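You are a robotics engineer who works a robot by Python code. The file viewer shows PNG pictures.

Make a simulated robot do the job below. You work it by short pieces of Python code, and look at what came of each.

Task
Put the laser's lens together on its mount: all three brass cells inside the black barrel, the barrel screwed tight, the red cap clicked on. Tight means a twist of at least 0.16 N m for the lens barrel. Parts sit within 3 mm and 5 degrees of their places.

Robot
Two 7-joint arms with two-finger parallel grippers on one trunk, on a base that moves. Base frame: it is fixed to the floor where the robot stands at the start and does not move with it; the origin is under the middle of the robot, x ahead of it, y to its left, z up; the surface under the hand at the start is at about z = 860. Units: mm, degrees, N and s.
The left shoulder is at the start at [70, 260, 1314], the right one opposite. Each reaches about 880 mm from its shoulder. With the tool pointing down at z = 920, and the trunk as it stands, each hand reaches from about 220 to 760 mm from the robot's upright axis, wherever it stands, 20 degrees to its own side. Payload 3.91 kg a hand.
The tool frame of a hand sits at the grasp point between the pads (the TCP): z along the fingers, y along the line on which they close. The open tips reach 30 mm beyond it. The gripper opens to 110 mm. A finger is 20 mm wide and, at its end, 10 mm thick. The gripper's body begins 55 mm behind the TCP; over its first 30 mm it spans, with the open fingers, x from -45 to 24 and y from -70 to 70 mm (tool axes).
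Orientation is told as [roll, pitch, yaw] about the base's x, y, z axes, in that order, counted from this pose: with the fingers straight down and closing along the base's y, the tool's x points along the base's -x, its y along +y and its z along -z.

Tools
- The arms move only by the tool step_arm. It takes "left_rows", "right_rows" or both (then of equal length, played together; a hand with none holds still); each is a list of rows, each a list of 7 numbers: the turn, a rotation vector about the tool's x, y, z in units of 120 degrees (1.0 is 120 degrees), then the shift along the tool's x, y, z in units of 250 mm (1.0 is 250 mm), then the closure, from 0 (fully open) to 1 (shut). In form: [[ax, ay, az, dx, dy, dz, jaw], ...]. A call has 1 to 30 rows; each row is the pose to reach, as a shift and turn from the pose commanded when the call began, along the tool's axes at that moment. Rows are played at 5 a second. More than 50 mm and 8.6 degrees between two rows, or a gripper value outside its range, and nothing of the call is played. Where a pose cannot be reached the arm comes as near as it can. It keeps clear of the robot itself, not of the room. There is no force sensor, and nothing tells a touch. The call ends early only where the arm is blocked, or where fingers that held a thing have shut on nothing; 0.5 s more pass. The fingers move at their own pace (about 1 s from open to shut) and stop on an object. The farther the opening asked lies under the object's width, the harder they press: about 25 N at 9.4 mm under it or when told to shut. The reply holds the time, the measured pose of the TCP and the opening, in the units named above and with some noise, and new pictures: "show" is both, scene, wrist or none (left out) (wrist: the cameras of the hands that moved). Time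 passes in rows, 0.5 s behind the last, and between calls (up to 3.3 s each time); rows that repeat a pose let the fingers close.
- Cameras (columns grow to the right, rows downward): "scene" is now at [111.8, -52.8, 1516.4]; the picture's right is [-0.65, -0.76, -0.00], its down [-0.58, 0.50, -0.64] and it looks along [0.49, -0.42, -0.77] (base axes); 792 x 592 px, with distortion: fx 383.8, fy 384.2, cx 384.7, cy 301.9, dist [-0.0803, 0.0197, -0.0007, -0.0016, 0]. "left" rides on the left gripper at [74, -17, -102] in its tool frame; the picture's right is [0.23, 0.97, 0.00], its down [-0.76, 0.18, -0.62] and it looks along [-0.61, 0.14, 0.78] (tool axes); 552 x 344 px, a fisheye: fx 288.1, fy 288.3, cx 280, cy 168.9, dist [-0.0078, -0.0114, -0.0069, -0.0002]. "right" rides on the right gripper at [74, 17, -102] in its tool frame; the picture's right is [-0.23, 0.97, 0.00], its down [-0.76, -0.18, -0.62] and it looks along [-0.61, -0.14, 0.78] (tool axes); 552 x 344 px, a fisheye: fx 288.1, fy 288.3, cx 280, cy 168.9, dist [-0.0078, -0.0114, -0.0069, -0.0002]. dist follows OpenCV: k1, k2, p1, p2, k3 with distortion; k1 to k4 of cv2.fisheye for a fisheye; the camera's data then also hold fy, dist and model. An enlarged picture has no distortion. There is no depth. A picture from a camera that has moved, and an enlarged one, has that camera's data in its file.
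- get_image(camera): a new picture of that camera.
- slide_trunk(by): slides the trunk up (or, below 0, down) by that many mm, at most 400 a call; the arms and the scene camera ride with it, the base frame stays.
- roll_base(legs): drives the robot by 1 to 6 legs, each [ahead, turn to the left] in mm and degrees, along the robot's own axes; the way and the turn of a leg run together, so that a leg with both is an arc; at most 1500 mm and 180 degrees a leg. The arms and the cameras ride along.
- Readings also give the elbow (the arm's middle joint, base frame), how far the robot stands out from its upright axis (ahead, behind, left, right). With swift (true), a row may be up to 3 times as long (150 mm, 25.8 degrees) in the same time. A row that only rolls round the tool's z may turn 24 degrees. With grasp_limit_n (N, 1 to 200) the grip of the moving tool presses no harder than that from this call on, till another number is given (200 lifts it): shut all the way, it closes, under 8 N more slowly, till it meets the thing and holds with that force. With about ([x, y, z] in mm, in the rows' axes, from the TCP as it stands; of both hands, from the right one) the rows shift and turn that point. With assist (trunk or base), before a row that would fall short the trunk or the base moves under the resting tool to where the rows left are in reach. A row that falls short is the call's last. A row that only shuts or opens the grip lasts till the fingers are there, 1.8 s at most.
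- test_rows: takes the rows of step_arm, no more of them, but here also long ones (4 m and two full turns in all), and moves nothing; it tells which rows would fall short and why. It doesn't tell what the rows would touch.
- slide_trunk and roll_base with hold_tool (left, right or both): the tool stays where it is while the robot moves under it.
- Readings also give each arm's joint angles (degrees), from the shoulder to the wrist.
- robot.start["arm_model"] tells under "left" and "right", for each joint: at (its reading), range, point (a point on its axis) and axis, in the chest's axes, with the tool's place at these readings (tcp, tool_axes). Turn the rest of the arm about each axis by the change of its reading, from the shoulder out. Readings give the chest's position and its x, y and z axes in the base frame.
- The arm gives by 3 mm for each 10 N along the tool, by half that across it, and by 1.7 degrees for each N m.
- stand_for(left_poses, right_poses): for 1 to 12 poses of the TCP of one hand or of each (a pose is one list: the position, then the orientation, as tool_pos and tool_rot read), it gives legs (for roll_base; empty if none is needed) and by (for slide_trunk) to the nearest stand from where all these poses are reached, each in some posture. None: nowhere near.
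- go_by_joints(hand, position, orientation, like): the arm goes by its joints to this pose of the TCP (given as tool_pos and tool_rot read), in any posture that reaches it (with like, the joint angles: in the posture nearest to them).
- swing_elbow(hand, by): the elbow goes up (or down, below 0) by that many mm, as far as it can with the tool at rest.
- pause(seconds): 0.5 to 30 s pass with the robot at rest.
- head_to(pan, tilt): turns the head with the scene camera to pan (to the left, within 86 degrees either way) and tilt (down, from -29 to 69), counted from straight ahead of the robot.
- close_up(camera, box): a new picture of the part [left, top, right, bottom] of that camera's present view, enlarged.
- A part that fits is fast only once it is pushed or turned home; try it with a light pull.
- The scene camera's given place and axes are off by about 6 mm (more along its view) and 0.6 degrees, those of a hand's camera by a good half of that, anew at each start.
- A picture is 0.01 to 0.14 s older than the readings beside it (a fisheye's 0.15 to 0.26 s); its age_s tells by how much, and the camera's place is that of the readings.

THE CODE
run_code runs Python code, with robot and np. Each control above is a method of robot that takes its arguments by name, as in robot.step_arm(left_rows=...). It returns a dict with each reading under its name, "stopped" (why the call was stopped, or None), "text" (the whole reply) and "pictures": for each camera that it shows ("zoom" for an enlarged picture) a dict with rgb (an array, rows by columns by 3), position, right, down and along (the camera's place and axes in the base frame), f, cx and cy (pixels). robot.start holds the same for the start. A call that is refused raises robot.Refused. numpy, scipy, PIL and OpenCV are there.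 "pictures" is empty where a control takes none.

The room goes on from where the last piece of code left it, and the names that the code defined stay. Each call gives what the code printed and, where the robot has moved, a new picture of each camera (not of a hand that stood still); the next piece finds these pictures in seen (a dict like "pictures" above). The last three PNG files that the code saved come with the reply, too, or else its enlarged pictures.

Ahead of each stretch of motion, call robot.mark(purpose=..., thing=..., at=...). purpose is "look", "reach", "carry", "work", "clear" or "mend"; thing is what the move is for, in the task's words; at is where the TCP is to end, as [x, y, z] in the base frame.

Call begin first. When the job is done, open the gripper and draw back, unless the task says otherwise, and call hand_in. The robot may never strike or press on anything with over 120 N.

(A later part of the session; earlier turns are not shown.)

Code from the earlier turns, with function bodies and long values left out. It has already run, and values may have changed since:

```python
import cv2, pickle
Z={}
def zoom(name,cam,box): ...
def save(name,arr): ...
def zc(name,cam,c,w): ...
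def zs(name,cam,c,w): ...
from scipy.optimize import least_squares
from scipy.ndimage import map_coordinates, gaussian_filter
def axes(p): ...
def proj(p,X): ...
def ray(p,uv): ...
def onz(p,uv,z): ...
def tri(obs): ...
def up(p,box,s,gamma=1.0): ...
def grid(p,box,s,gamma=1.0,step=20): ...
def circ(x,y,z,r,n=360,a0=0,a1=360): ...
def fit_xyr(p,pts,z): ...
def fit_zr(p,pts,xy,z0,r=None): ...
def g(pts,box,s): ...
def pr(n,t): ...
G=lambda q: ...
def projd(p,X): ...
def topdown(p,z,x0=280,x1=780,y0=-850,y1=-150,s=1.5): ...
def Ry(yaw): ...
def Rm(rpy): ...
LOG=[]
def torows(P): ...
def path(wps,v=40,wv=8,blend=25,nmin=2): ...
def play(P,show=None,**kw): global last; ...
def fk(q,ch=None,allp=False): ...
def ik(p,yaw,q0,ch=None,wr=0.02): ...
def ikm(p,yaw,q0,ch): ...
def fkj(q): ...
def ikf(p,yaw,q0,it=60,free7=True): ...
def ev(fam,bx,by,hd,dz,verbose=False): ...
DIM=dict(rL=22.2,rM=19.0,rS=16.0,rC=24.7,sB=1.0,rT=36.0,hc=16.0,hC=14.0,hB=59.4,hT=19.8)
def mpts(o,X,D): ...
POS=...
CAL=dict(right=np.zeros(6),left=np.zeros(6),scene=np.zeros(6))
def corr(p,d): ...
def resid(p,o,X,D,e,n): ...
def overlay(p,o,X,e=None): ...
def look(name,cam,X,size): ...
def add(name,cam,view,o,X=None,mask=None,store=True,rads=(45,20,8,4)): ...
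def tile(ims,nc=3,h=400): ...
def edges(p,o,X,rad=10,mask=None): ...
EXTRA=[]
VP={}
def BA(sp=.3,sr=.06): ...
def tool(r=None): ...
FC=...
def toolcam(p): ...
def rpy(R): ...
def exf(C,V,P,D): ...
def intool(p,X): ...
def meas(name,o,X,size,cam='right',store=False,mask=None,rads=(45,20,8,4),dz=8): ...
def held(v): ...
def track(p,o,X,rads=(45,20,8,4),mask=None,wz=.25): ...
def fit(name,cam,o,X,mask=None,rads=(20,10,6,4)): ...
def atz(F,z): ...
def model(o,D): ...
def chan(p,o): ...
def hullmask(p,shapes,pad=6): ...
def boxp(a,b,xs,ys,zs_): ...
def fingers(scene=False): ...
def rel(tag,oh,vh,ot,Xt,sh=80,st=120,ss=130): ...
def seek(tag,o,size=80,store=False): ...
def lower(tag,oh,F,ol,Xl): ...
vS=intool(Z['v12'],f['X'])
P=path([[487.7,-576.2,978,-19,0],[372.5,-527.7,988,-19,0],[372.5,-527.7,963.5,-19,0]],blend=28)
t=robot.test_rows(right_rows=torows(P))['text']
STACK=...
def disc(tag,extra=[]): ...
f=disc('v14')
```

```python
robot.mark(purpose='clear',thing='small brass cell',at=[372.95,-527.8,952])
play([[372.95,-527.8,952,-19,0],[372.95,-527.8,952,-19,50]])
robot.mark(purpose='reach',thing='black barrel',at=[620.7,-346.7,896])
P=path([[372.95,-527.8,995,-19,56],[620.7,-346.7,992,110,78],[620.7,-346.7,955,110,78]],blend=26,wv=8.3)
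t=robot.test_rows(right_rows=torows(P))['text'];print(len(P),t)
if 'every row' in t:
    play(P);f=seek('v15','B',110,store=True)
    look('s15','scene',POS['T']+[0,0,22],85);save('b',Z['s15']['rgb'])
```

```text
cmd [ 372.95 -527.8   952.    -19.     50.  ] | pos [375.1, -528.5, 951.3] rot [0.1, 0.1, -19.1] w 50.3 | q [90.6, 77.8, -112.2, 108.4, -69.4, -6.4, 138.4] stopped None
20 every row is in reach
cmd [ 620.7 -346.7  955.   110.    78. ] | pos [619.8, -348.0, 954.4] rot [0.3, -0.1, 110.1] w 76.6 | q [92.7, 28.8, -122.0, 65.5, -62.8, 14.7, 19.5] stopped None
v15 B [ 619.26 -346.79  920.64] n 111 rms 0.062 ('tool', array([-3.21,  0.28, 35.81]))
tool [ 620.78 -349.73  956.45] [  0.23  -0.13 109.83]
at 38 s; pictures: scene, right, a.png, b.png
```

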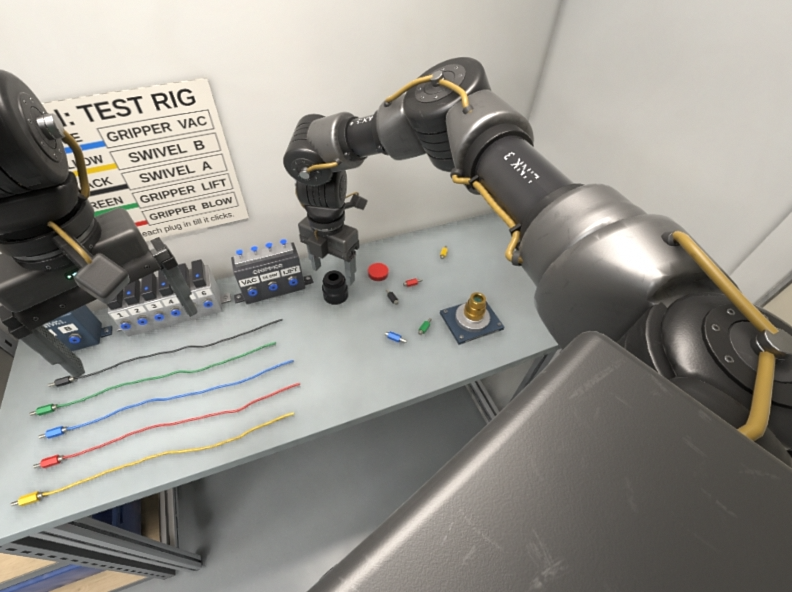

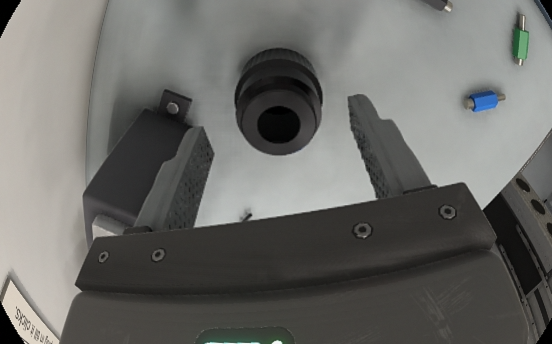

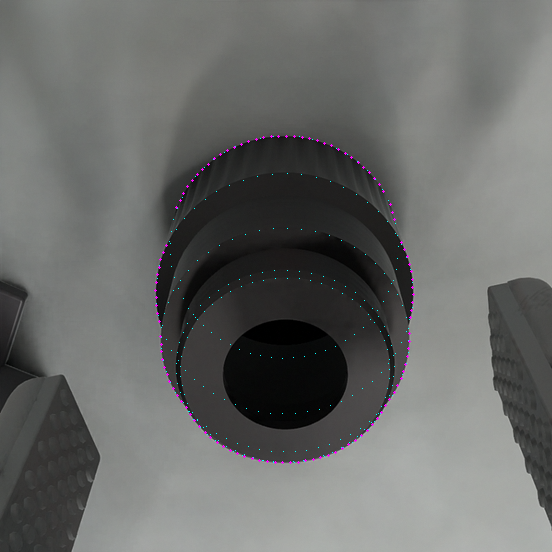

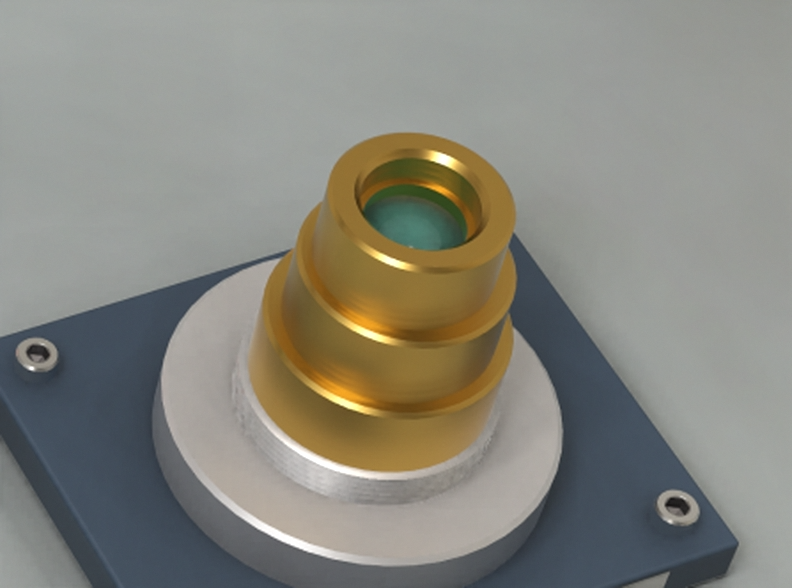

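```python
S=[]
for nm in ['v2L','v3L','v4L','v5h','v6h','v7','v8','v9h','v10h','v11','v12','v13h','v14','v15']:
    a,b=toolcam(Z[nm]);l=min(LOG,key=lambda l:np.linalg.norm(np.array(l[1])-a));S.append(np.r_[b.T@(Z[nm]['position']-np.array(l[1])),b.T@(Z[nm]['position']-l[0][:3])])
S=np.array(S);print(S.mean(0),S.std(0))
CALold={k:v.copy() for k,v in CAL.items()};POSold={k:v.copy() for k,v in POS.items()}
CT=np.array([74.,17.1,-101.8]);tp1,tR1=toolcam(Z['f1'])
look('v15C','right',POS['C'],80)
def exf(C,V,P,D):
    r=[]
    for nm,uv,X in FC:
        p=corr(Z[nm],C['right']);o=tR1.T@(p['position']-tp1);dd=tR1.T@ray(p,uv);q=o+dd*(30-o[2])/dd[2]
        r+=[(q[0]-X[0]*.97)/.6,(q[1]-X[1]*1.003)/.4]
    return np.array(r)
EXTRA[:]=[exf];BA(.8,.03);print(exf(CAL,VP,POS,DIM))
f=fit('v15','right','B',POS['B']);print(toolcam(Z['v15'])[0])
for nm,o in (('v3L','L'),('v8','M'),('v12','S')): fit(nm,'right',o,POS[o])
```

```text
[  73.6    16.72 -101.76   73.84   17.01 -102.  ] [0.86 0.9  0.76 0.81 0.73 0.88]
Traceback (most recent call last):
  File "code40", line 8, in <module>
    look('v15C','right',POS['C'],80)
    ~~~~^^^^^^^^^^^^^^^^^^^^^^^^^^^^
  File "code16", line 49, in look
    return zs(name,cam,c,s)
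  File "code3", line 6, in zs
    return zoom(name,cam,[max(0,c[0]-w/2),max(0,c[1]-w/2),min(W,c[0]+w/2),min(H,c[1]+w/2)])
  File "code2", line 6, in zoom
    r=robot.close_up(camera=cam,box=box); p=r['pictures']['zoom']; Z[name]=p; return p
Refused: -14.950890451241357 is not a number from 0 to 344
at 38 s; pictures: none, as the robot has not moved
```

```python
CT=np.array([73.8,16.95,-101.9]);tp1,tR1=toolcam(Z['f1'])
def exf(C,V,P,D):
    r=[]
    for nm,uv,X in FC:
        p=corr(Z[nm],C['right']);o=tR1.T@(p['position']-tp1);dd=tR1.T@ray(p,uv);q=o+dd*(30-o[2])/dd[2]
        r+=[(q[0]-X[0]*.97)/.6,(q[1]-X[1]*1.003)/.4]
    return np.array(r)
EXTRA[:]=[exf];BA(.8,.03);print(exf(CAL,VP,POS,DIM))
f=fit('v15','right','B',POS['B']);print(toolcam(Z['v15'])[0])
for nm,o in (('v3L','L'),('v8','M'),('v12','S')): fit(nm,'right',o,POS[o])
```

```text
cost 59.39741427111393
right [ 0.84 -0.09 -0.12  0.26  0.3  -0.25] [0.27 0.32 0.48 0.08 0.07 0.08]
left [-3.19 -1.54  2.78  0.12 -0.03  0.34] [1.   1.26 1.21 0.12 0.08 0.09]
scene [-2.32 -2.81  3.84  0.04  0.47 -0.46] [1.51 1.32 1.37 0.08 0.09 0.09]
B [ 620.32 -346.21  918.26] [0.47 0.4  0.63]
C [ 611.01 -463.49  872.15] [0.46 0.38 0.66]
L [ 472.68 -281.15  880.1 ] [0.45 0.4  0.64]
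M [ 619.36 -555.36  880.2 ] [0.52 0.44 0.64]
S [ 487.12 -575.38  880.04] [0.47 0.44 0.65]
T [ 372.7  -528.    887.13] [0.47 0.48 0.78]
{'rL': 21.929, 'rM': 18.859, 'rS': 15.925, 'rC': 24.556, 'sB': 0.992, 'rT': 36.054, 'hc': 16.279, 'hC': 14.053, 'hB': 60.124, 'hT': 20.264}
{'l0': [-0.42, -0.2, 0.16, 0.0, -0.0, 0.01], 's0': [-0.09, -0.11, 0.07, 0.0, 0.0, -0.0], 'v0': [-1.17, -0.16, -0.73, 0.01, -0.03, 0.02], 'v1': [1.09, -0.39, -0.45, -0.0, 0.02, -0.03], 'v11': [-0.31, -0.58, 0.15, 0.0, -0.0, -0.0], 'v15': [-1.59, -1.06, 1.0, 0.0, -0.01, -0.0], 'v2': [0.28, 0.03, -0.61, 0.0, 0.01, 0.01], 'v7': [0.14, 0.38, -0.03, -0.0, 0.0, 0.0], 'v7C': [0.28, 0.55, -0.61, -0.0, 0.0, 0.0]}
[ 0.74 -0.36  0.81 -0.84  0.28  0.33  0.06  0.28]
v15 B [ 618.69 -346.32  920.04] n 111 rms 0.063 ('tool', array([-2.54,  0.26, 35.27]))
[ 619.96 -348.65  955.3 ]
v3L L [ 471.97 -280.98  879.53] n 103 rms 0.078 ('tool', array([ 0.91, -0.29, 14.95]))
v8 M [ 619.06 -554.45  880.61] n 103 rms 0.069 ('tool', array([ 1.59, -0.19, 14.32]))
v12 S [ 486.49 -576.45  880.17] n 96 rms 0.066 ('tool', array([ 0.36, -0.21, 15.51]))
at 38 s; pictures: none, as the robot has not moved
```

```python
play(path([[619.5,-344.7,935,110,77],[619.5,-344.7,896,110,70]],v=25))
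f=seek('v16','B',110)
```

```text
cmd [ 619.5 -344.7  896.   110.    70. ] | pos [619.1, -345.0, 895.5] rot [0.2, 0.3, 110.0] w 70.3 | q [85.9, 26.5, -122.3, 59.8, -58.2, 13.0, 18.1] stopped None
v16 B [ 618.94 -346.29  916.88] n 81 rms 0.103 ('tool', array([  1.15,   0.4 , -20.97]))
tool [ 618.92 -345.13  895.91] [  0.07   0.13 110.03]
at 39 s; pictures: scene, right, a.png
```

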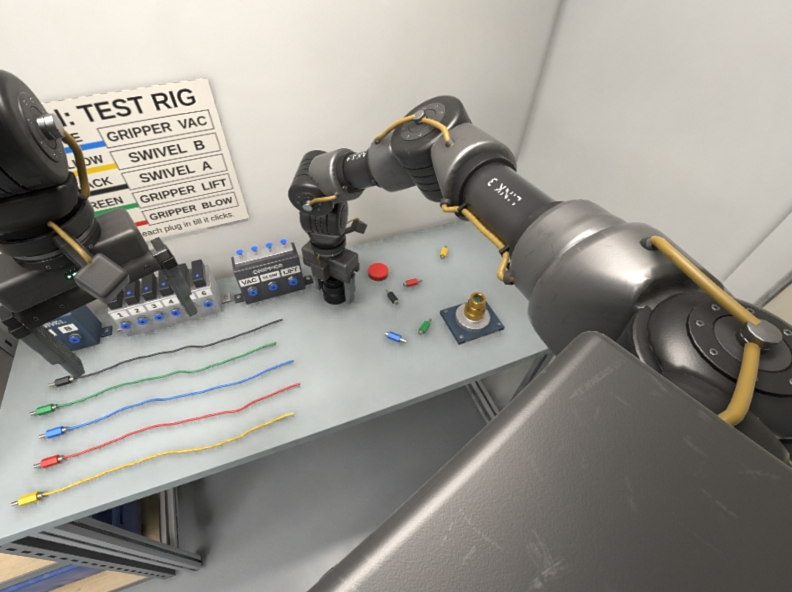

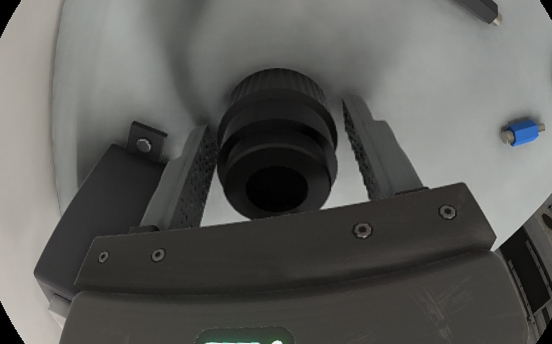

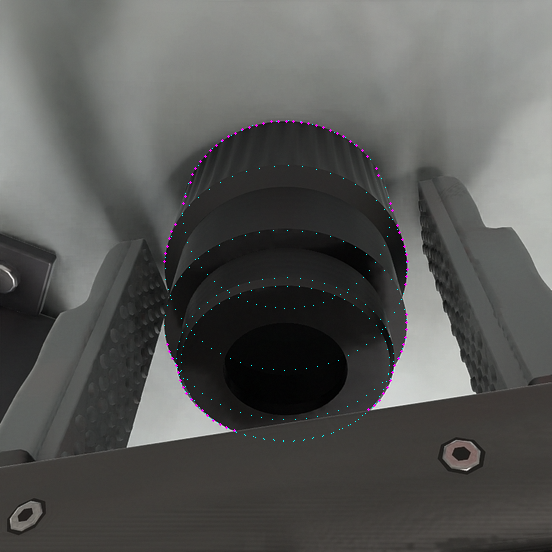

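```python
def polar(name,cam,az0,azw,e0,e1,n=900,m=700):
    p=corr(Z[name],CAL[cam]);az=np.radians(np.linspace(az0-azw,az0+azw,n));h=np.linspace(e0,e1,m);A,H=np.meshgrid(az,h)
    X=p['position']+100*np.stack([np.cos(A).ravel(),np.sin(A).ravel(),-H.ravel()],1);uv=proj(p,X).astype(np.float32)
    return cv2.remap(p['rgb'],uv[:,0].reshape(A.shape),uv[:,1].reshape(A.shape),cv2.INTER_CUBIC),np.degrees(az),h,p
look('v16b','right',POS['B']-[0,0,35],80)
d=POS['B']-Z['v16b']['position'];az0=np.degrees(np.arctan2(d[1],d[0]))
im,az,h,p=polar('v16b','right',az0,30,.9,2.3);save('a',255*(im/255)**.5)
for hh in (1.65,1.7,1.8,1.9):
    i=np.argmin(abs(h-hh));pr_=np.log(im[i-6:i+6].mean((0,2)));gd=np.gradient(gaussian_filter(pr_,1.5))
    l=80+gd[80:150].argmin();r_=750+gd[750:830].argmax();hw=(az[r_]-az[l])/2;c=np.radians((az[r_]+az[l])/2);D=28.47/np.sin(np.radians(hw))
    X=p['position']+[D*np.cos(c),D*np.sin(c),-125];print(hh,l,r_,hw,D,intool(Z['v16b'],X))
```

```text
1.65 118 795 22.59176863181313 74.10922774144979 [ 1.36  0.48 22.87]
1.7 118 794 22.558398220244705 74.21312010016969 [ 1.27  0.42 22.87]
1.8 125 787 22.09121245828699 75.70154440033407 [-0.18  0.07 22.87]
1.9 138 773 21.190211345939936 78.76275085438995 [-3.14 -0.68 22.86]
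at 39 s; pictures: a.png
```

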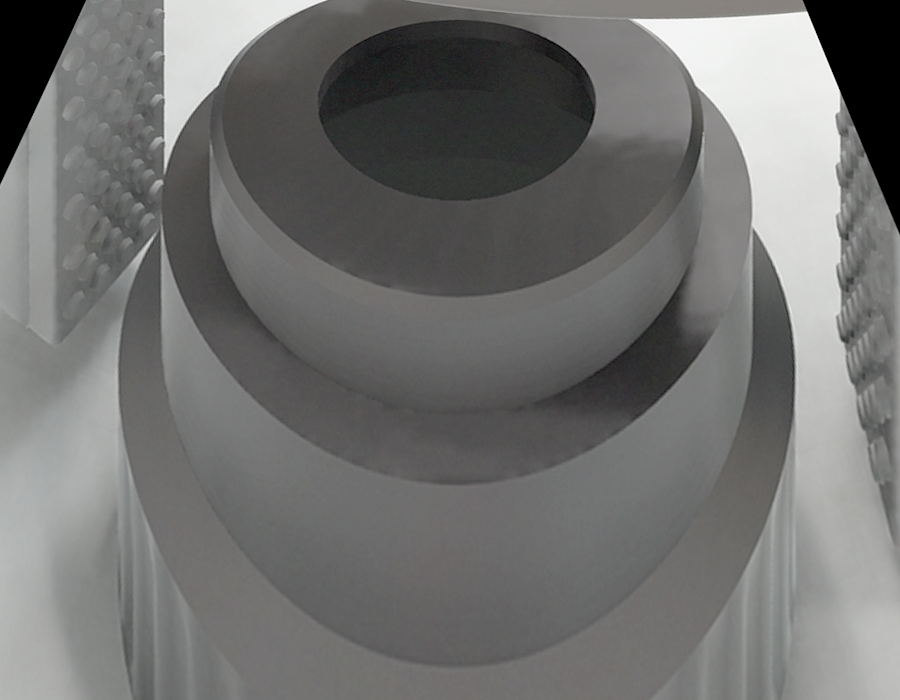

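```python
play([[619.3,-345.8,895.5,110,64],[619.3,-345.8,895.5,110,0]],grasp_limit_n=16)
f=seek('v17','B',110);vB=intool(Z['v17'],f['X'])
P=path([[619.3,-345.8,1003,125,0],[373,-528,1003,275,0],[373,-528,985,275,0]],blend=40,wv=8.3)
print(len(P),robot.test_rows(right_rows=torows(P))['text']);print(P)
```

```text
cmd [ 619.3 -345.8  895.5  110.     0. ] | pos [619.3, -345.8, 894.3] rot [0.2, 0.2, 110.0] w 56.5 | q [85.9, 26.6, -122.3, 59.7, -58.2, 13.1, 17.9] stopped None
v17 B [ 619.36 -345.86  918.52] n 51 rms 0.094 ('tool', array([ -0.09,  -0.27, -23.4 ]))
tool [ 619.09 -346.1   895.13] [  0.16   0.1  109.92]
24 every row is in reach
[[ 619.3  -345.8   908.22  111.77    0.  ]
 [ 619.3  -345.8   933.66  115.32    0.  ]
 [ 618.82 -346.16  971.8   120.94    0.  ]
 [ 610.82 -352.08  993.48  128.84    0.  ]
 [ 599.56 -360.4  1001.12  136.76    0.  ]
 [ 586.99 -369.7  1003.    144.68    0.  ]
 [ 573.99 -379.32 1003.    152.59    0.  ]
 [ 560.99 -388.94 1003.    160.51    0.  ]
 [ 547.99 -398.55 1003.    168.43    0.  ]
 [ 534.98 -408.17 1003.    176.35    0.  ]
 [ 521.98 -417.79 1003.    184.27    0.  ]
 [ 508.98 -427.41 1003.    192.19    0.  ]
 [ 495.98 -437.03 1003.    200.11    0.  ]
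 [ 482.98 -446.65 1003.    208.02    0.  ]
 [ 469.97 -456.26 1003.    215.94    0.  ]
 [ 456.97 -465.88 1003.    223.86    0.  ]
 [ 443.97 -475.5  1003.    231.78    0.  ]
 [ 430.97 -485.12 1003.    239.7     0.  ]
 [ 417.96 -494.74 1003.    247.62    0.  ]
 [ 404.96 -504.36 1003.    255.54    0.  ]
 [ 391.96 -513.98 1002.5   263.45    0.  ]
 [ 380.81 -522.22 1000.68  270.24    0.  ]
 [ 373.38 -527.72  995.75  274.77    0.  ]
 [ 373.   -528.    985.    275.      0.  ]]
at 40 s; pictures: scene, right, a.png
```

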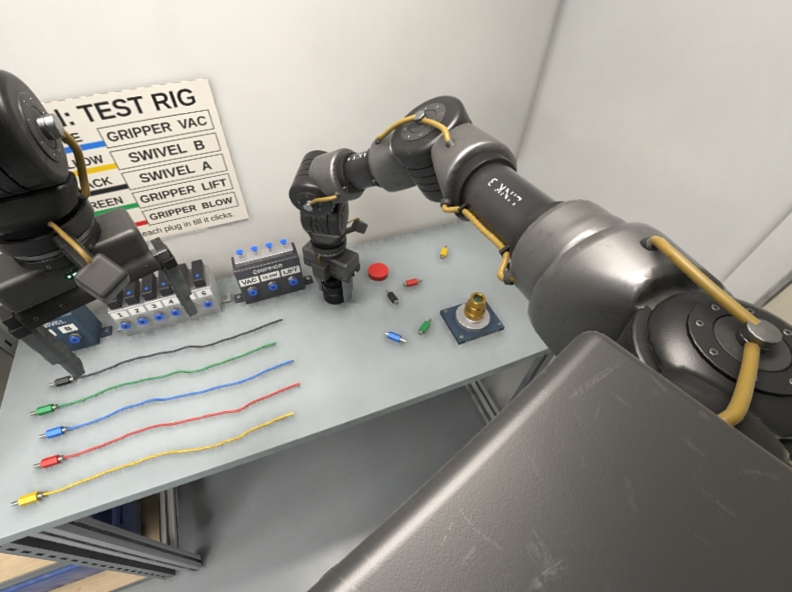

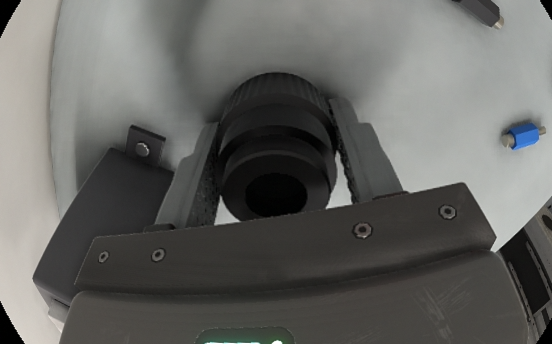

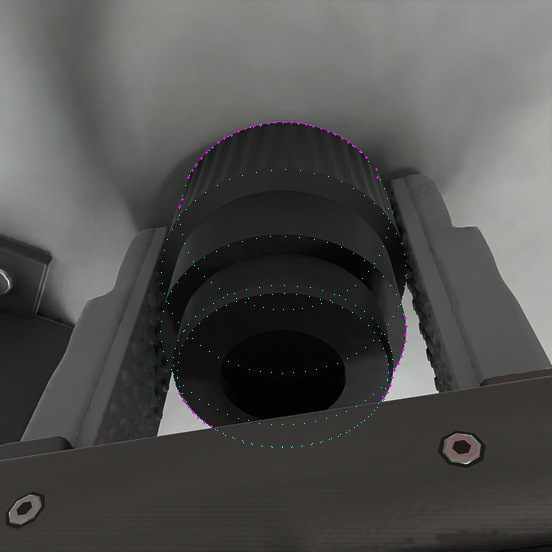

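```python
robot.mark(purpose='carry',thing='black barrel',at=[373,-528,920])
P=path([[619.3,-345.8,1000,125,0],[373,-528,1000,280,0],[373,-528,980,280,0]],blend=40,wv=8.3)
t=robot.test_rows(right_rows=torows(P))['text'];print(len(P),t)
if 'every row' in t:
    play(P)
    STACK=[mpts(o,POS['T']+[0,0,h],DIM) for o,h in (('L',17),('M',33),('S',49))]
    F=rel('v18','B',vB,'D',POS['T'],sh=110,ss=190)
```

```text
24 every row is in reach
cmd [ 373. -528.  980.  280.    0.] | pos [372.0, -527.6, 979.5] rot [-0.3, -0.1, -80.0] w 56.5 | q [106.8, 77.4, -126.5, 111.0, -70.2, -3.6, -158.1] stopped None
v18h B [ 371.98 -529.57 1002.75] n 49 rms 0.123 ('tool', array([ -0.48,  -0.55, -23.13]))
v18t D [ 372.01 -529.37  887.76] n 74 rms 0.036 ('tool', array([ 0.01,  0.37, 91.86]))
v18s B [ 371.93 -528.22 1003.08] n 40 rms 0.045 
v18s D [ 371.93 -527.04  888.08] n 87 rms 0.068 
dz 114.0 target-held: hand [0.04 0.33] scene [-0.52  2.03]
dz 115.0 target-held: hand [0.03 0.17] scene [-0.08  1.26]
dz 116.0 target-held: hand [0.01 0.  ] scene [0.37 0.5 ]
at 46 s; pictures: scene, right, a.png
```

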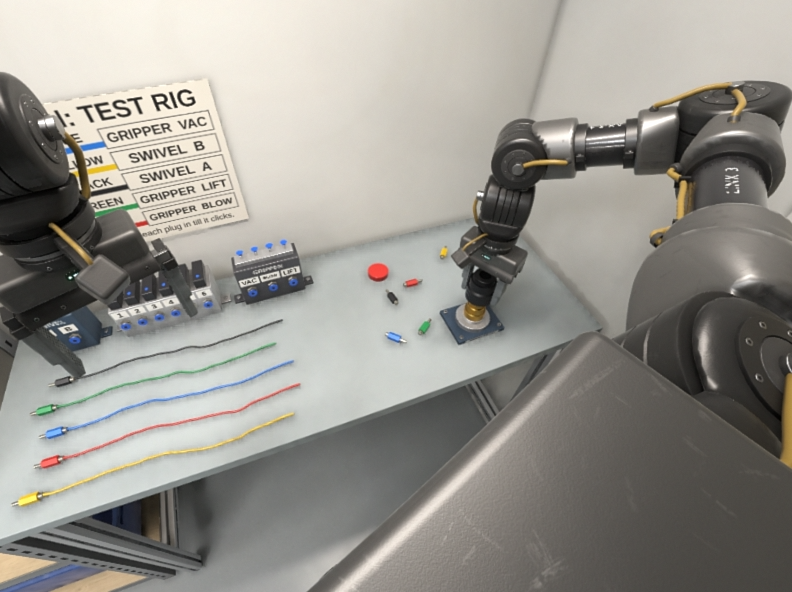

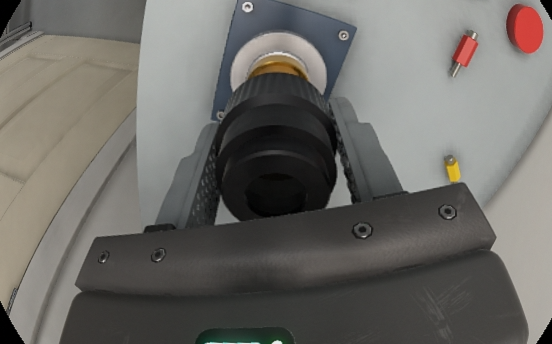

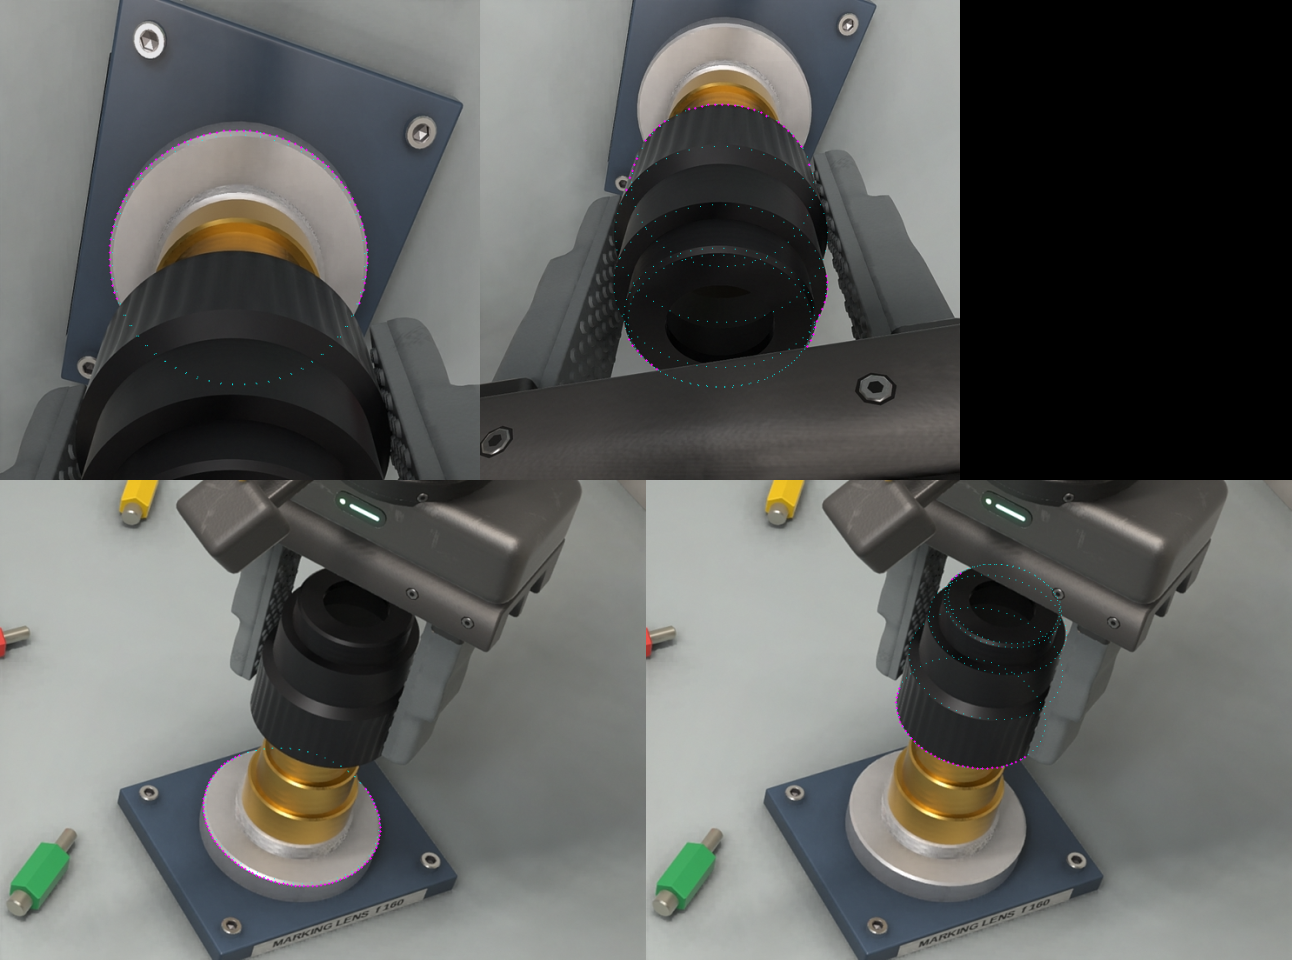

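```python
play(path([[373.2,-527.8,935,280,0]],v=14))
F=rel('v19','B',vB,'D',POS['T'],sh=110,ss=150)
```

```text
cmd [ 373.2 -527.8  935.   280.     0. ] | pos [372.4, -527.6, 934.4] rot [0.3, -0.1, -80.3] w 56.5 | q [97.3, 75.9, -125.3, 107.6, -62.2, -6.7, -160.3] stopped None
v19h B [ 373.66 -529.39  957.09] n 56 rms 0.079 ('tool', array([ -0.26,  -0.28, -23.32]))
v19t D [ 372.72 -529.91  887.12] n 64 rms 0.036 ('tool', array([-0.51, -1.45, 46.65]))
v19s B [ 372.46 -526.53  959.65] n 36 rms 0.045 
v19s D [ 372.14 -527.09  888.36] n 69 rms 0.037 
dz 69.0 target-held: hand [-0.86 -0.33] scene [-1.28  1.12]
dz 70.0 target-held: hand [-0.93 -0.54] scene [-0.88  0.41]
dz 71.0 target-held: hand [-1.   -0.74] scene [-0.48 -0.3 ]
at 47 s; pictures: scene, right, a.png
```

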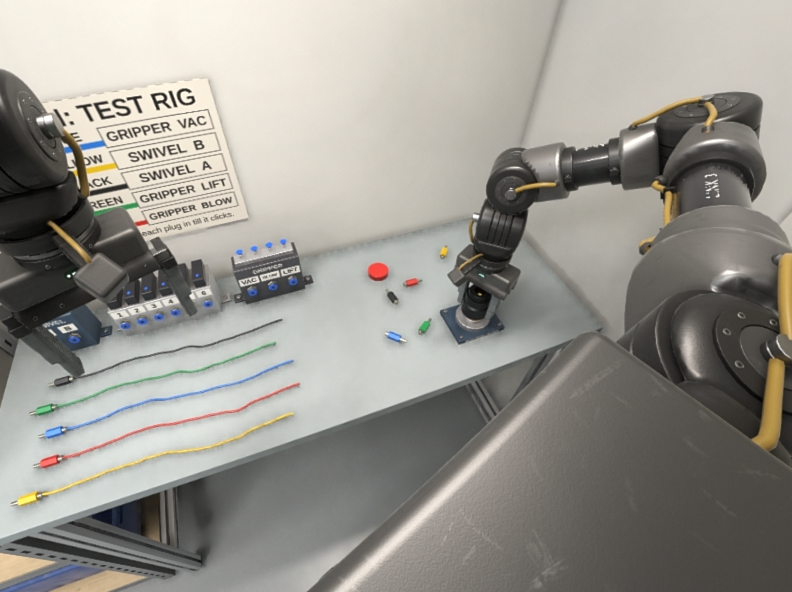

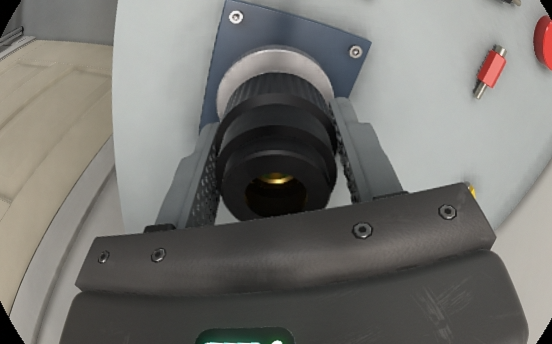

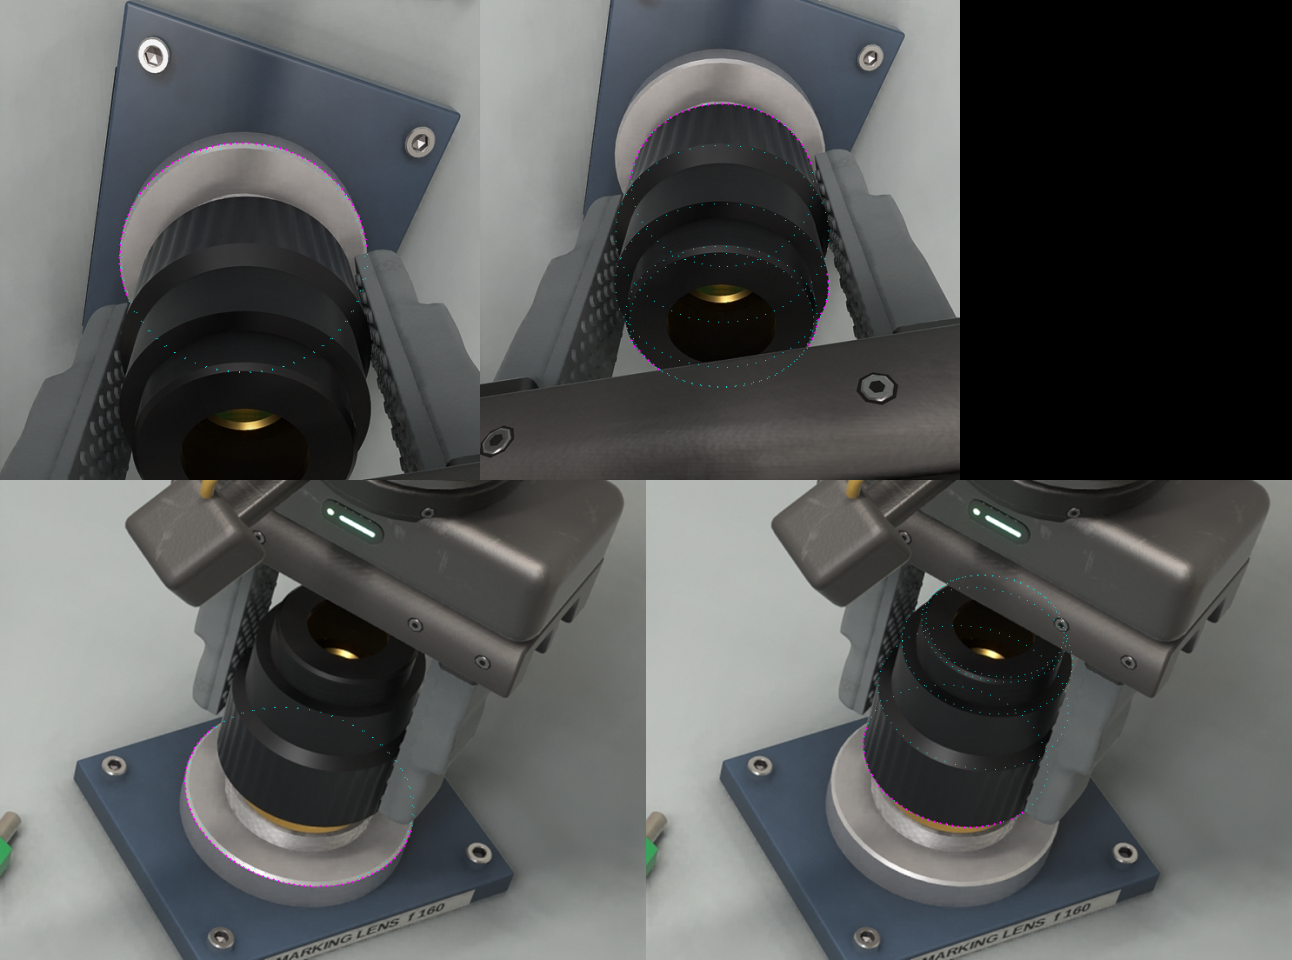

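```python
play(path([[372.3,-528.2,931,280,0],[372.3,-528.2,919,280,0]],v=6,blend=2))
F=rel('v20','B',vB,'D',POS['T'],sh=110,ss=130)
```

```text
cmd [ 372.3 -528.2  919.   280.     0. ] | pos [373.2, -528.6, 922.2] rot [0.4, -0.2, -80.4] w 56.7 | q [92.1, 75.7, -121.5, 106.4, -61.1, -7.8, -161.1] stopped None
v20h B [ 372.13 -528.09  945.12] n 58 rms 0.080 ('tool', array([ -0.16,  -0.12, -23.15]))
v20t D [ 372.17 -527.9   887.04] n 60 rms 0.039 ('tool', array([ 0.24, -0.39, 34.93]))
v20s B [ 370.59 -524.72  950.51] n 36 rms 0.081 
v20s D [ 371.63 -526.48  889.01] n 59 rms 0.037 
dz 57.1 target-held: hand [0.12 0.41] scene [-0.7  1.4]
dz 58.1 target-held: hand [0.05 0.19] scene [-0.3  0.7]
dz 59.1 target-held: hand [-0.02 -0.03] scene [0.1  0.01]
at 48 s; pictures: scene, right, a.png
```

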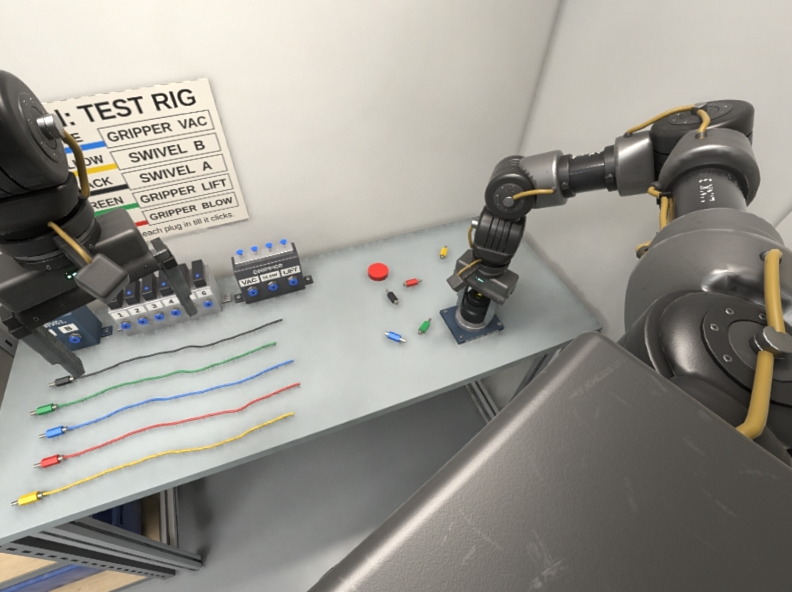

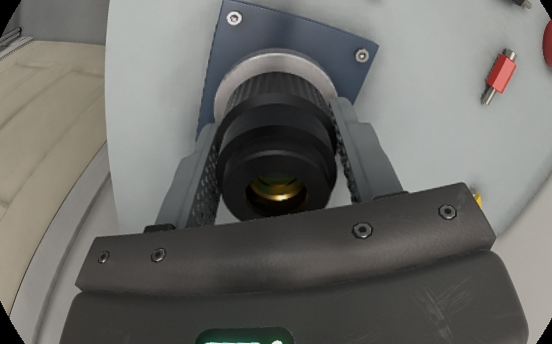

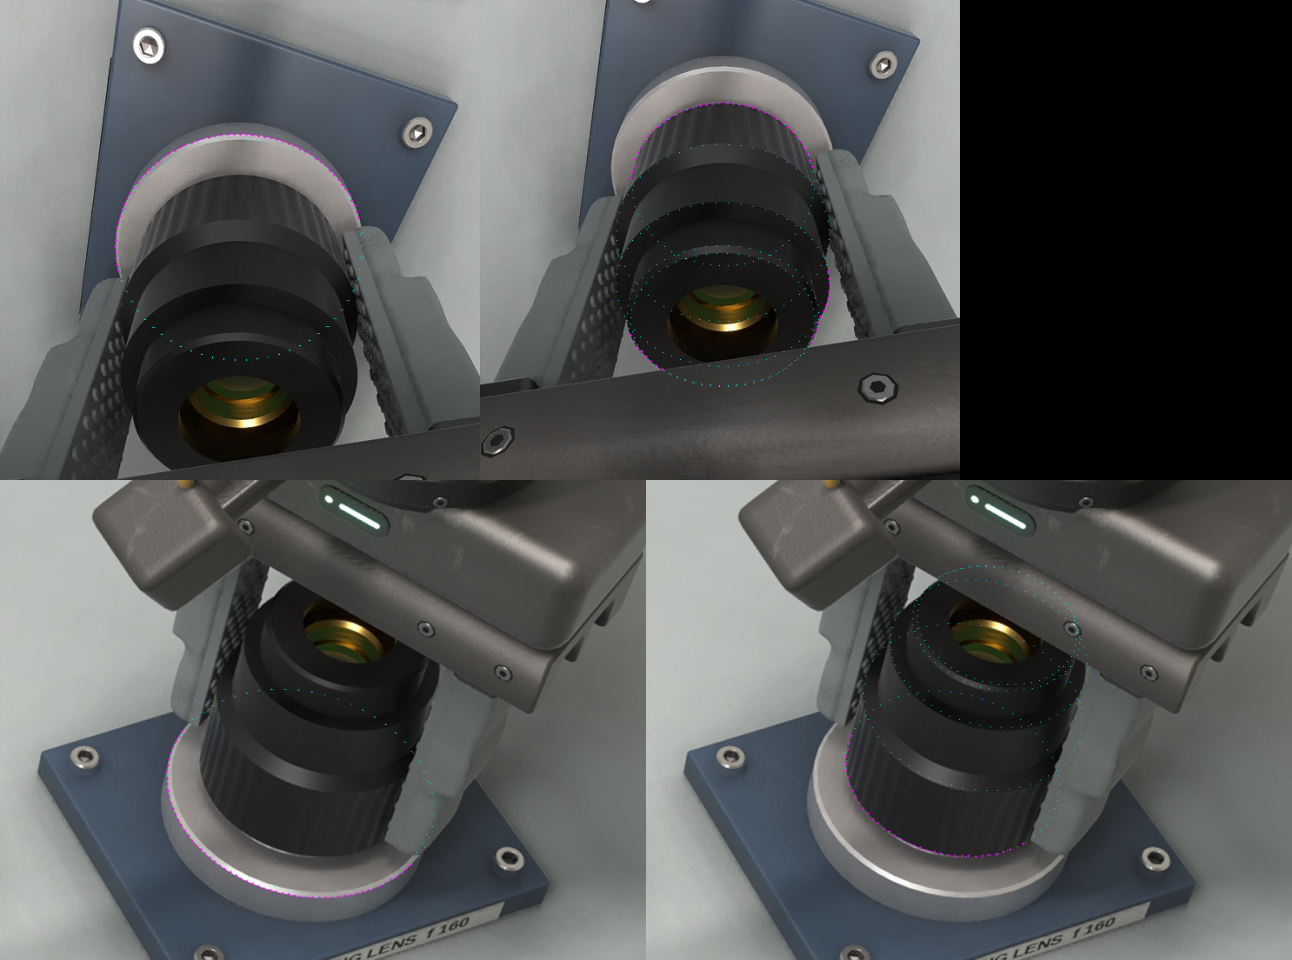

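```python
robot.mark(purpose='work',thing='black barrel',at=[372.3,-528.2,917])
play(path([[372.3,-528.2,919,100,0]],wv=18))
def discB(tag):
    look(tag,'right',POS['T']-[0,0,8],120);f=fit(tag,'right','D',POS['T'],hullmask(corr(Z[tag],CAL['right']),fingers()+[mpts('B',held(vB),DIM)],6))
    print('gap to flange %.2f'%(intool(Z[tag],f['X'])[2]+8.3-36.9),'tool',toolcam(Z[tag])[0],rpy(toolcam(Z[tag])[1]))
    zoom(tag+'k','right',[220,55,340,175]);look(tag+'s','scene',POS['T']+[0,0,15],110);save('a',tile([f['im'],255*(Z[tag+'k']['rgb']/255)**.5,Z[tag+'s']['rgb']],3,500));return f
f=discB('v21')
```

```text
cmd [ 372.3 -528.2  919.   100.     0. ] | pos [371.8, -528.0, 920.3] rot [-0.1, 0.0, 100.2] w 56.6 | q [83.6, 76.6, -110.4, 105.8, -64.4, -8.4, 17.4] stopped None
v21 D [ 371.62 -528.21  887.81] n 58 rms 0.035 ('tool', array([ 0.04, -0.25, 32.79]))
gap to flange 4.19 tool [ 371.3  -528.3   920.61] [ -0.15  -0.13 100.15]
at 51 s; pictures: scene, right, a.png
```

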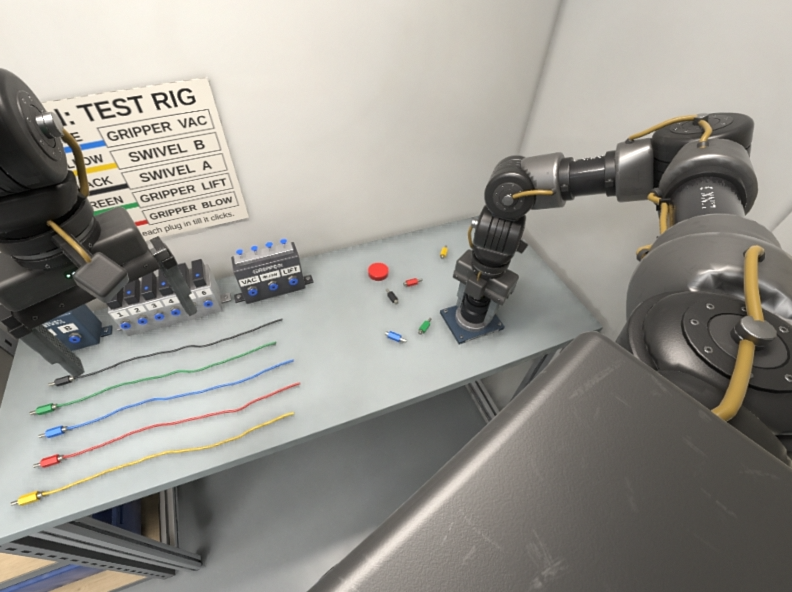

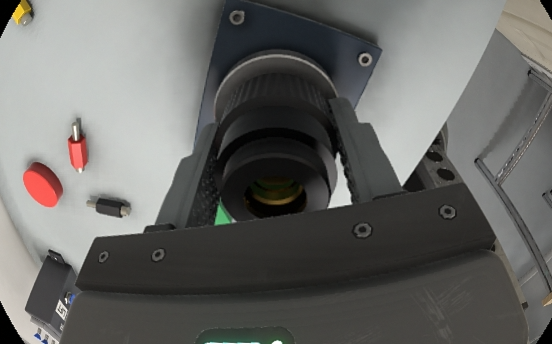

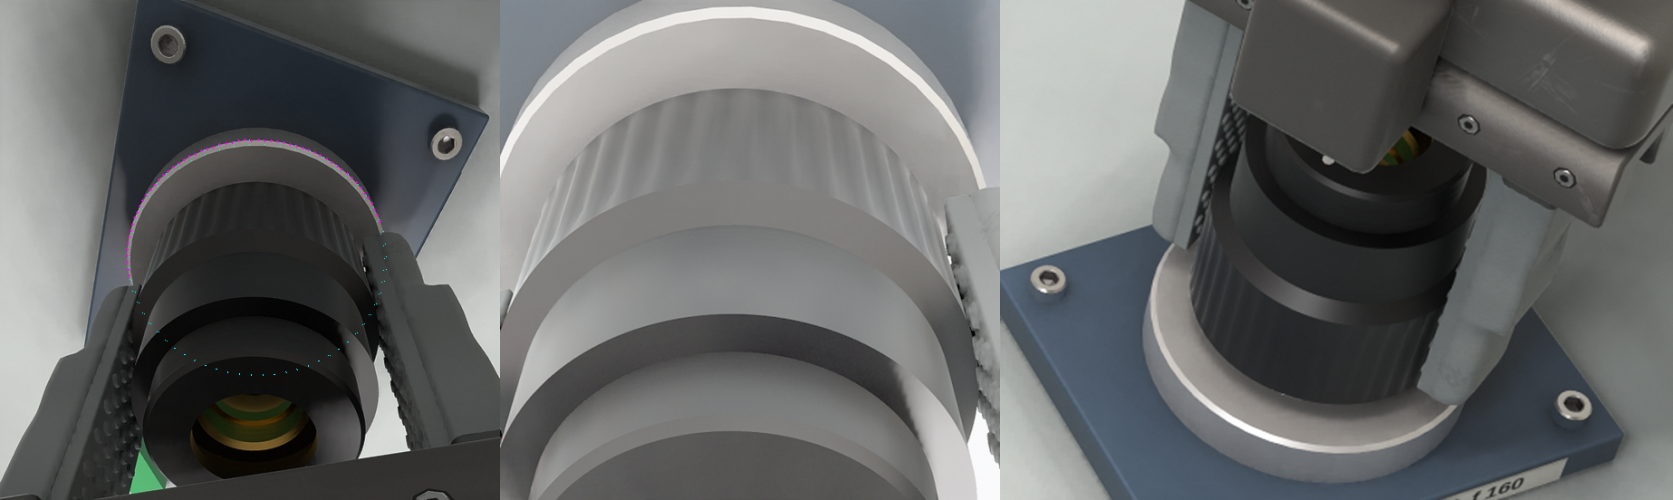

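```python
try: play(path([[372.3,-528.2,917.7,-48,0]],wv=16))
except robot.Refused as e:
    print(e);play(path([[372.3,-528.2,919,-48,0]],wv=16))
f=discB('v22')
def ribs(name):
    p=corr(Z[name],CAL['right']);a,b=toolcam(Z[name]);t=np.radians(np.arange(-40,66,.25));zz=np.arange(12,34,.25);T_,Z_=np.meshgrid(t,zz)
    X=a+np.stack([-.15+28.45*np.cos(T_).ravel(),-.2+28.45*np.sin(T_).ravel(),Z_.ravel()],1)@b.T;uv=proj(p,X).astype(np.float32)
    im=cv2.remap(p['rgb'].astype(np.float32).mean(2),uv[:,0].reshape(T_.shape),uv[:,1].reshape(T_.shape),cv2.INTER_LINEAR)
    im=im/gaussian_filter(im,20);return np.clip(128+500*(im-1),0,255)
save('b',cv2.resize(np.vstack([ribs(n) for n in ('v20h','v21k','v22k')]),None,fx=2,fy=2))
```

```text
cmd [ 372.3 -528.2  917.7  -48.     0. ] | pos [373.0, -526.9, 918.5] rot [0.0, -0.2, -47.7] w 56.6 | q [78.9, 76.9, -104.6, 105.6, -65.8, -9.2, 164.8] stopped None
v22 D [ 373.72 -528.36  886.82] n 57 rms 0.037 ('tool', array([ 0.05, -0.33, 31.68]))
gap to flange 3.08 tool [ 373.92 -528.13  918.5 ] [  0.05  -0.16 -47.68]
at 54 s; pictures: scene, right, a.png, b.png
```

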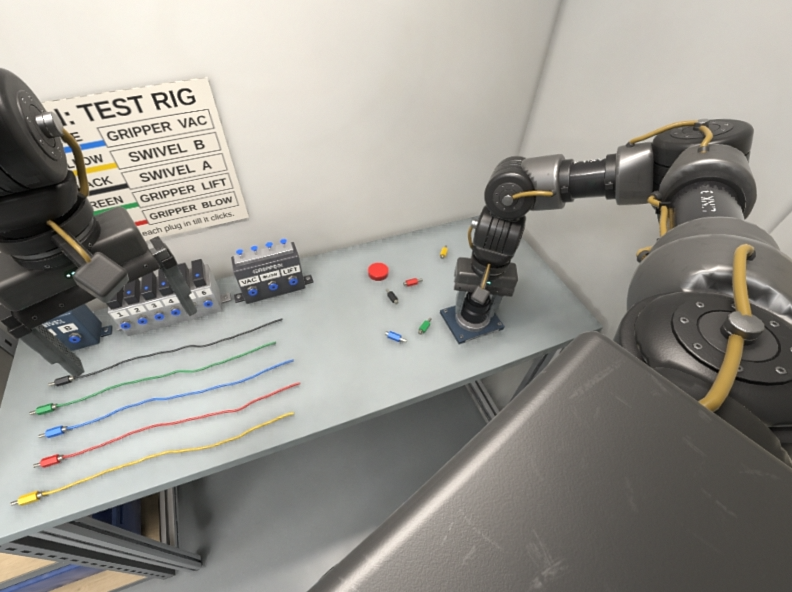

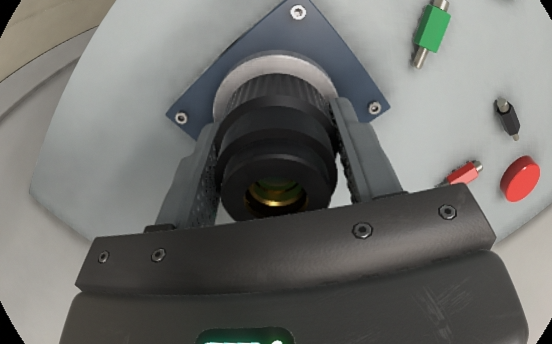

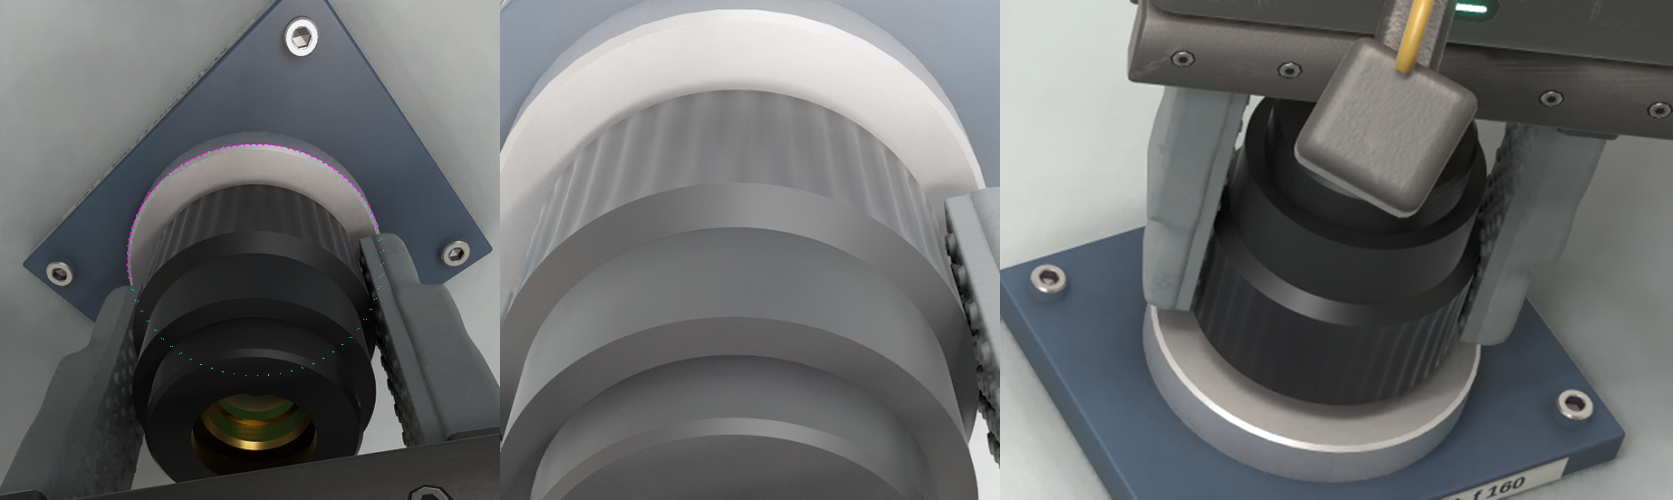

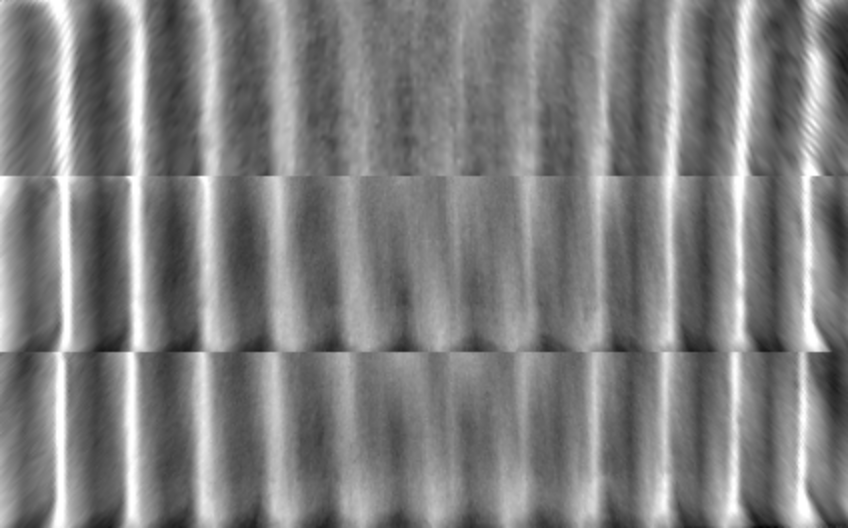

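```python
def gap(name):
    p=corr(Z[name],CAL['scene']);c=proj(p,POS['T']-[0,0,9])[0]
    X,e,n=track(p,'D',POS['T'],(15,8,4),lambda e,n:(n[:,1]>.25));f=dict(p=p,o='D',X=X,e=e,n=n);xy=atz(f,POS['T'][2])
    z=POS['T'][2]-8.3+DIM['hB']+3
    for rad in (18,6):
        e,n=edges(p,'B',np.r_[xy,z],rad,lambda e,n:(n@np.array([-.25,.97])>.85))
        z=least_squares(lambda z:resid(p,'B',np.r_[xy,z],DIM,e,n),[z],loss='soft_l1',f_scale=.05).x[0]
    return round(z-DIM['hB']-(POS['T'][2]-8.3),2)
print([gap(n) for n in ('v20s','v21s','v22s')])
```

```text
[np.float64(7.26), np.float64(6.47), np.float64(5.79)]
at 54 s; pictures: none, as the robot has not moved
```

```python
look('v22h','right',held(vB)-[0,0,30],110)
f=fit('v22h','right','B',held(vB),hullmask(corr(Z['v22h'],CAL['right']),fingers(),2))
def strip(name):
    p=corr(Z[name],CAL['right']);a,b=toolcam(Z[name]);yy=np.arange(-15,25,.1);zz=np.arange(-45,45,.1);Y_,Z_=np.meshgrid(yy,zz)
    X=a+np.stack([np.full(Y_.size,24.),Y_.ravel(),Z_.ravel()],1)@b.T;uv=proj(p,X).astype(np.float32)
    return 255*(cv2.remap(p['rgb'],uv[:,0].reshape(Y_.shape),uv[:,1].reshape(Y_.shape),cv2.INTER_LINEAR)/255)**.5
save('a',np.hstack([strip(n) for n in ('v19h','v20h','v21k','v22k')]))
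def sstrip(name):
    p=corr(Z[name],CAL['scene']);X,e,n=track(p,'D',POS['T'],(15,8,4),lambda e,n:(n[:,1]>.25));xy=atz(dict(p=p,o='D',X=X,e=e,n=n),POS['T'][2])
    u=p['position'][:2]-xy;u/=np.linalg.norm(u);v=np.array([-u[1],u[0]]);S_,Z_=np.meshgrid(np.arange(-20,20,.1),np.arange(40,-25,-.1))
    X=np.c_[xy+28.45*u+S_.ravel()[:,None]*v,Z_.ravel()+POS['T'][2]-8.3];uv=proj(p,X).astype(np.float32)
    a=(255*(cv2.remap(p['rgb'],uv[:,0].reshape(S_.shape),uv[:,1].reshape(S_.shape),cv2.INTER_CUBIC)/255)**.6).astype(np.uint8)
    for z in (0,5,10): cv2.line(a,(150,400-10*z),(250,400-10*z),(255,0,0),1)
    return a
save('b',np.hstack([sstrip(n) for n in ('v19s','v20s','v21s','v22s')]))
```

```text
v22h B [ 373.87 -528.55  943.49] n 47 rms 0.084 ('tool', array([ -0.35,  -0.29, -24.99]))
at 54 s; pictures: a.png, b.png
```

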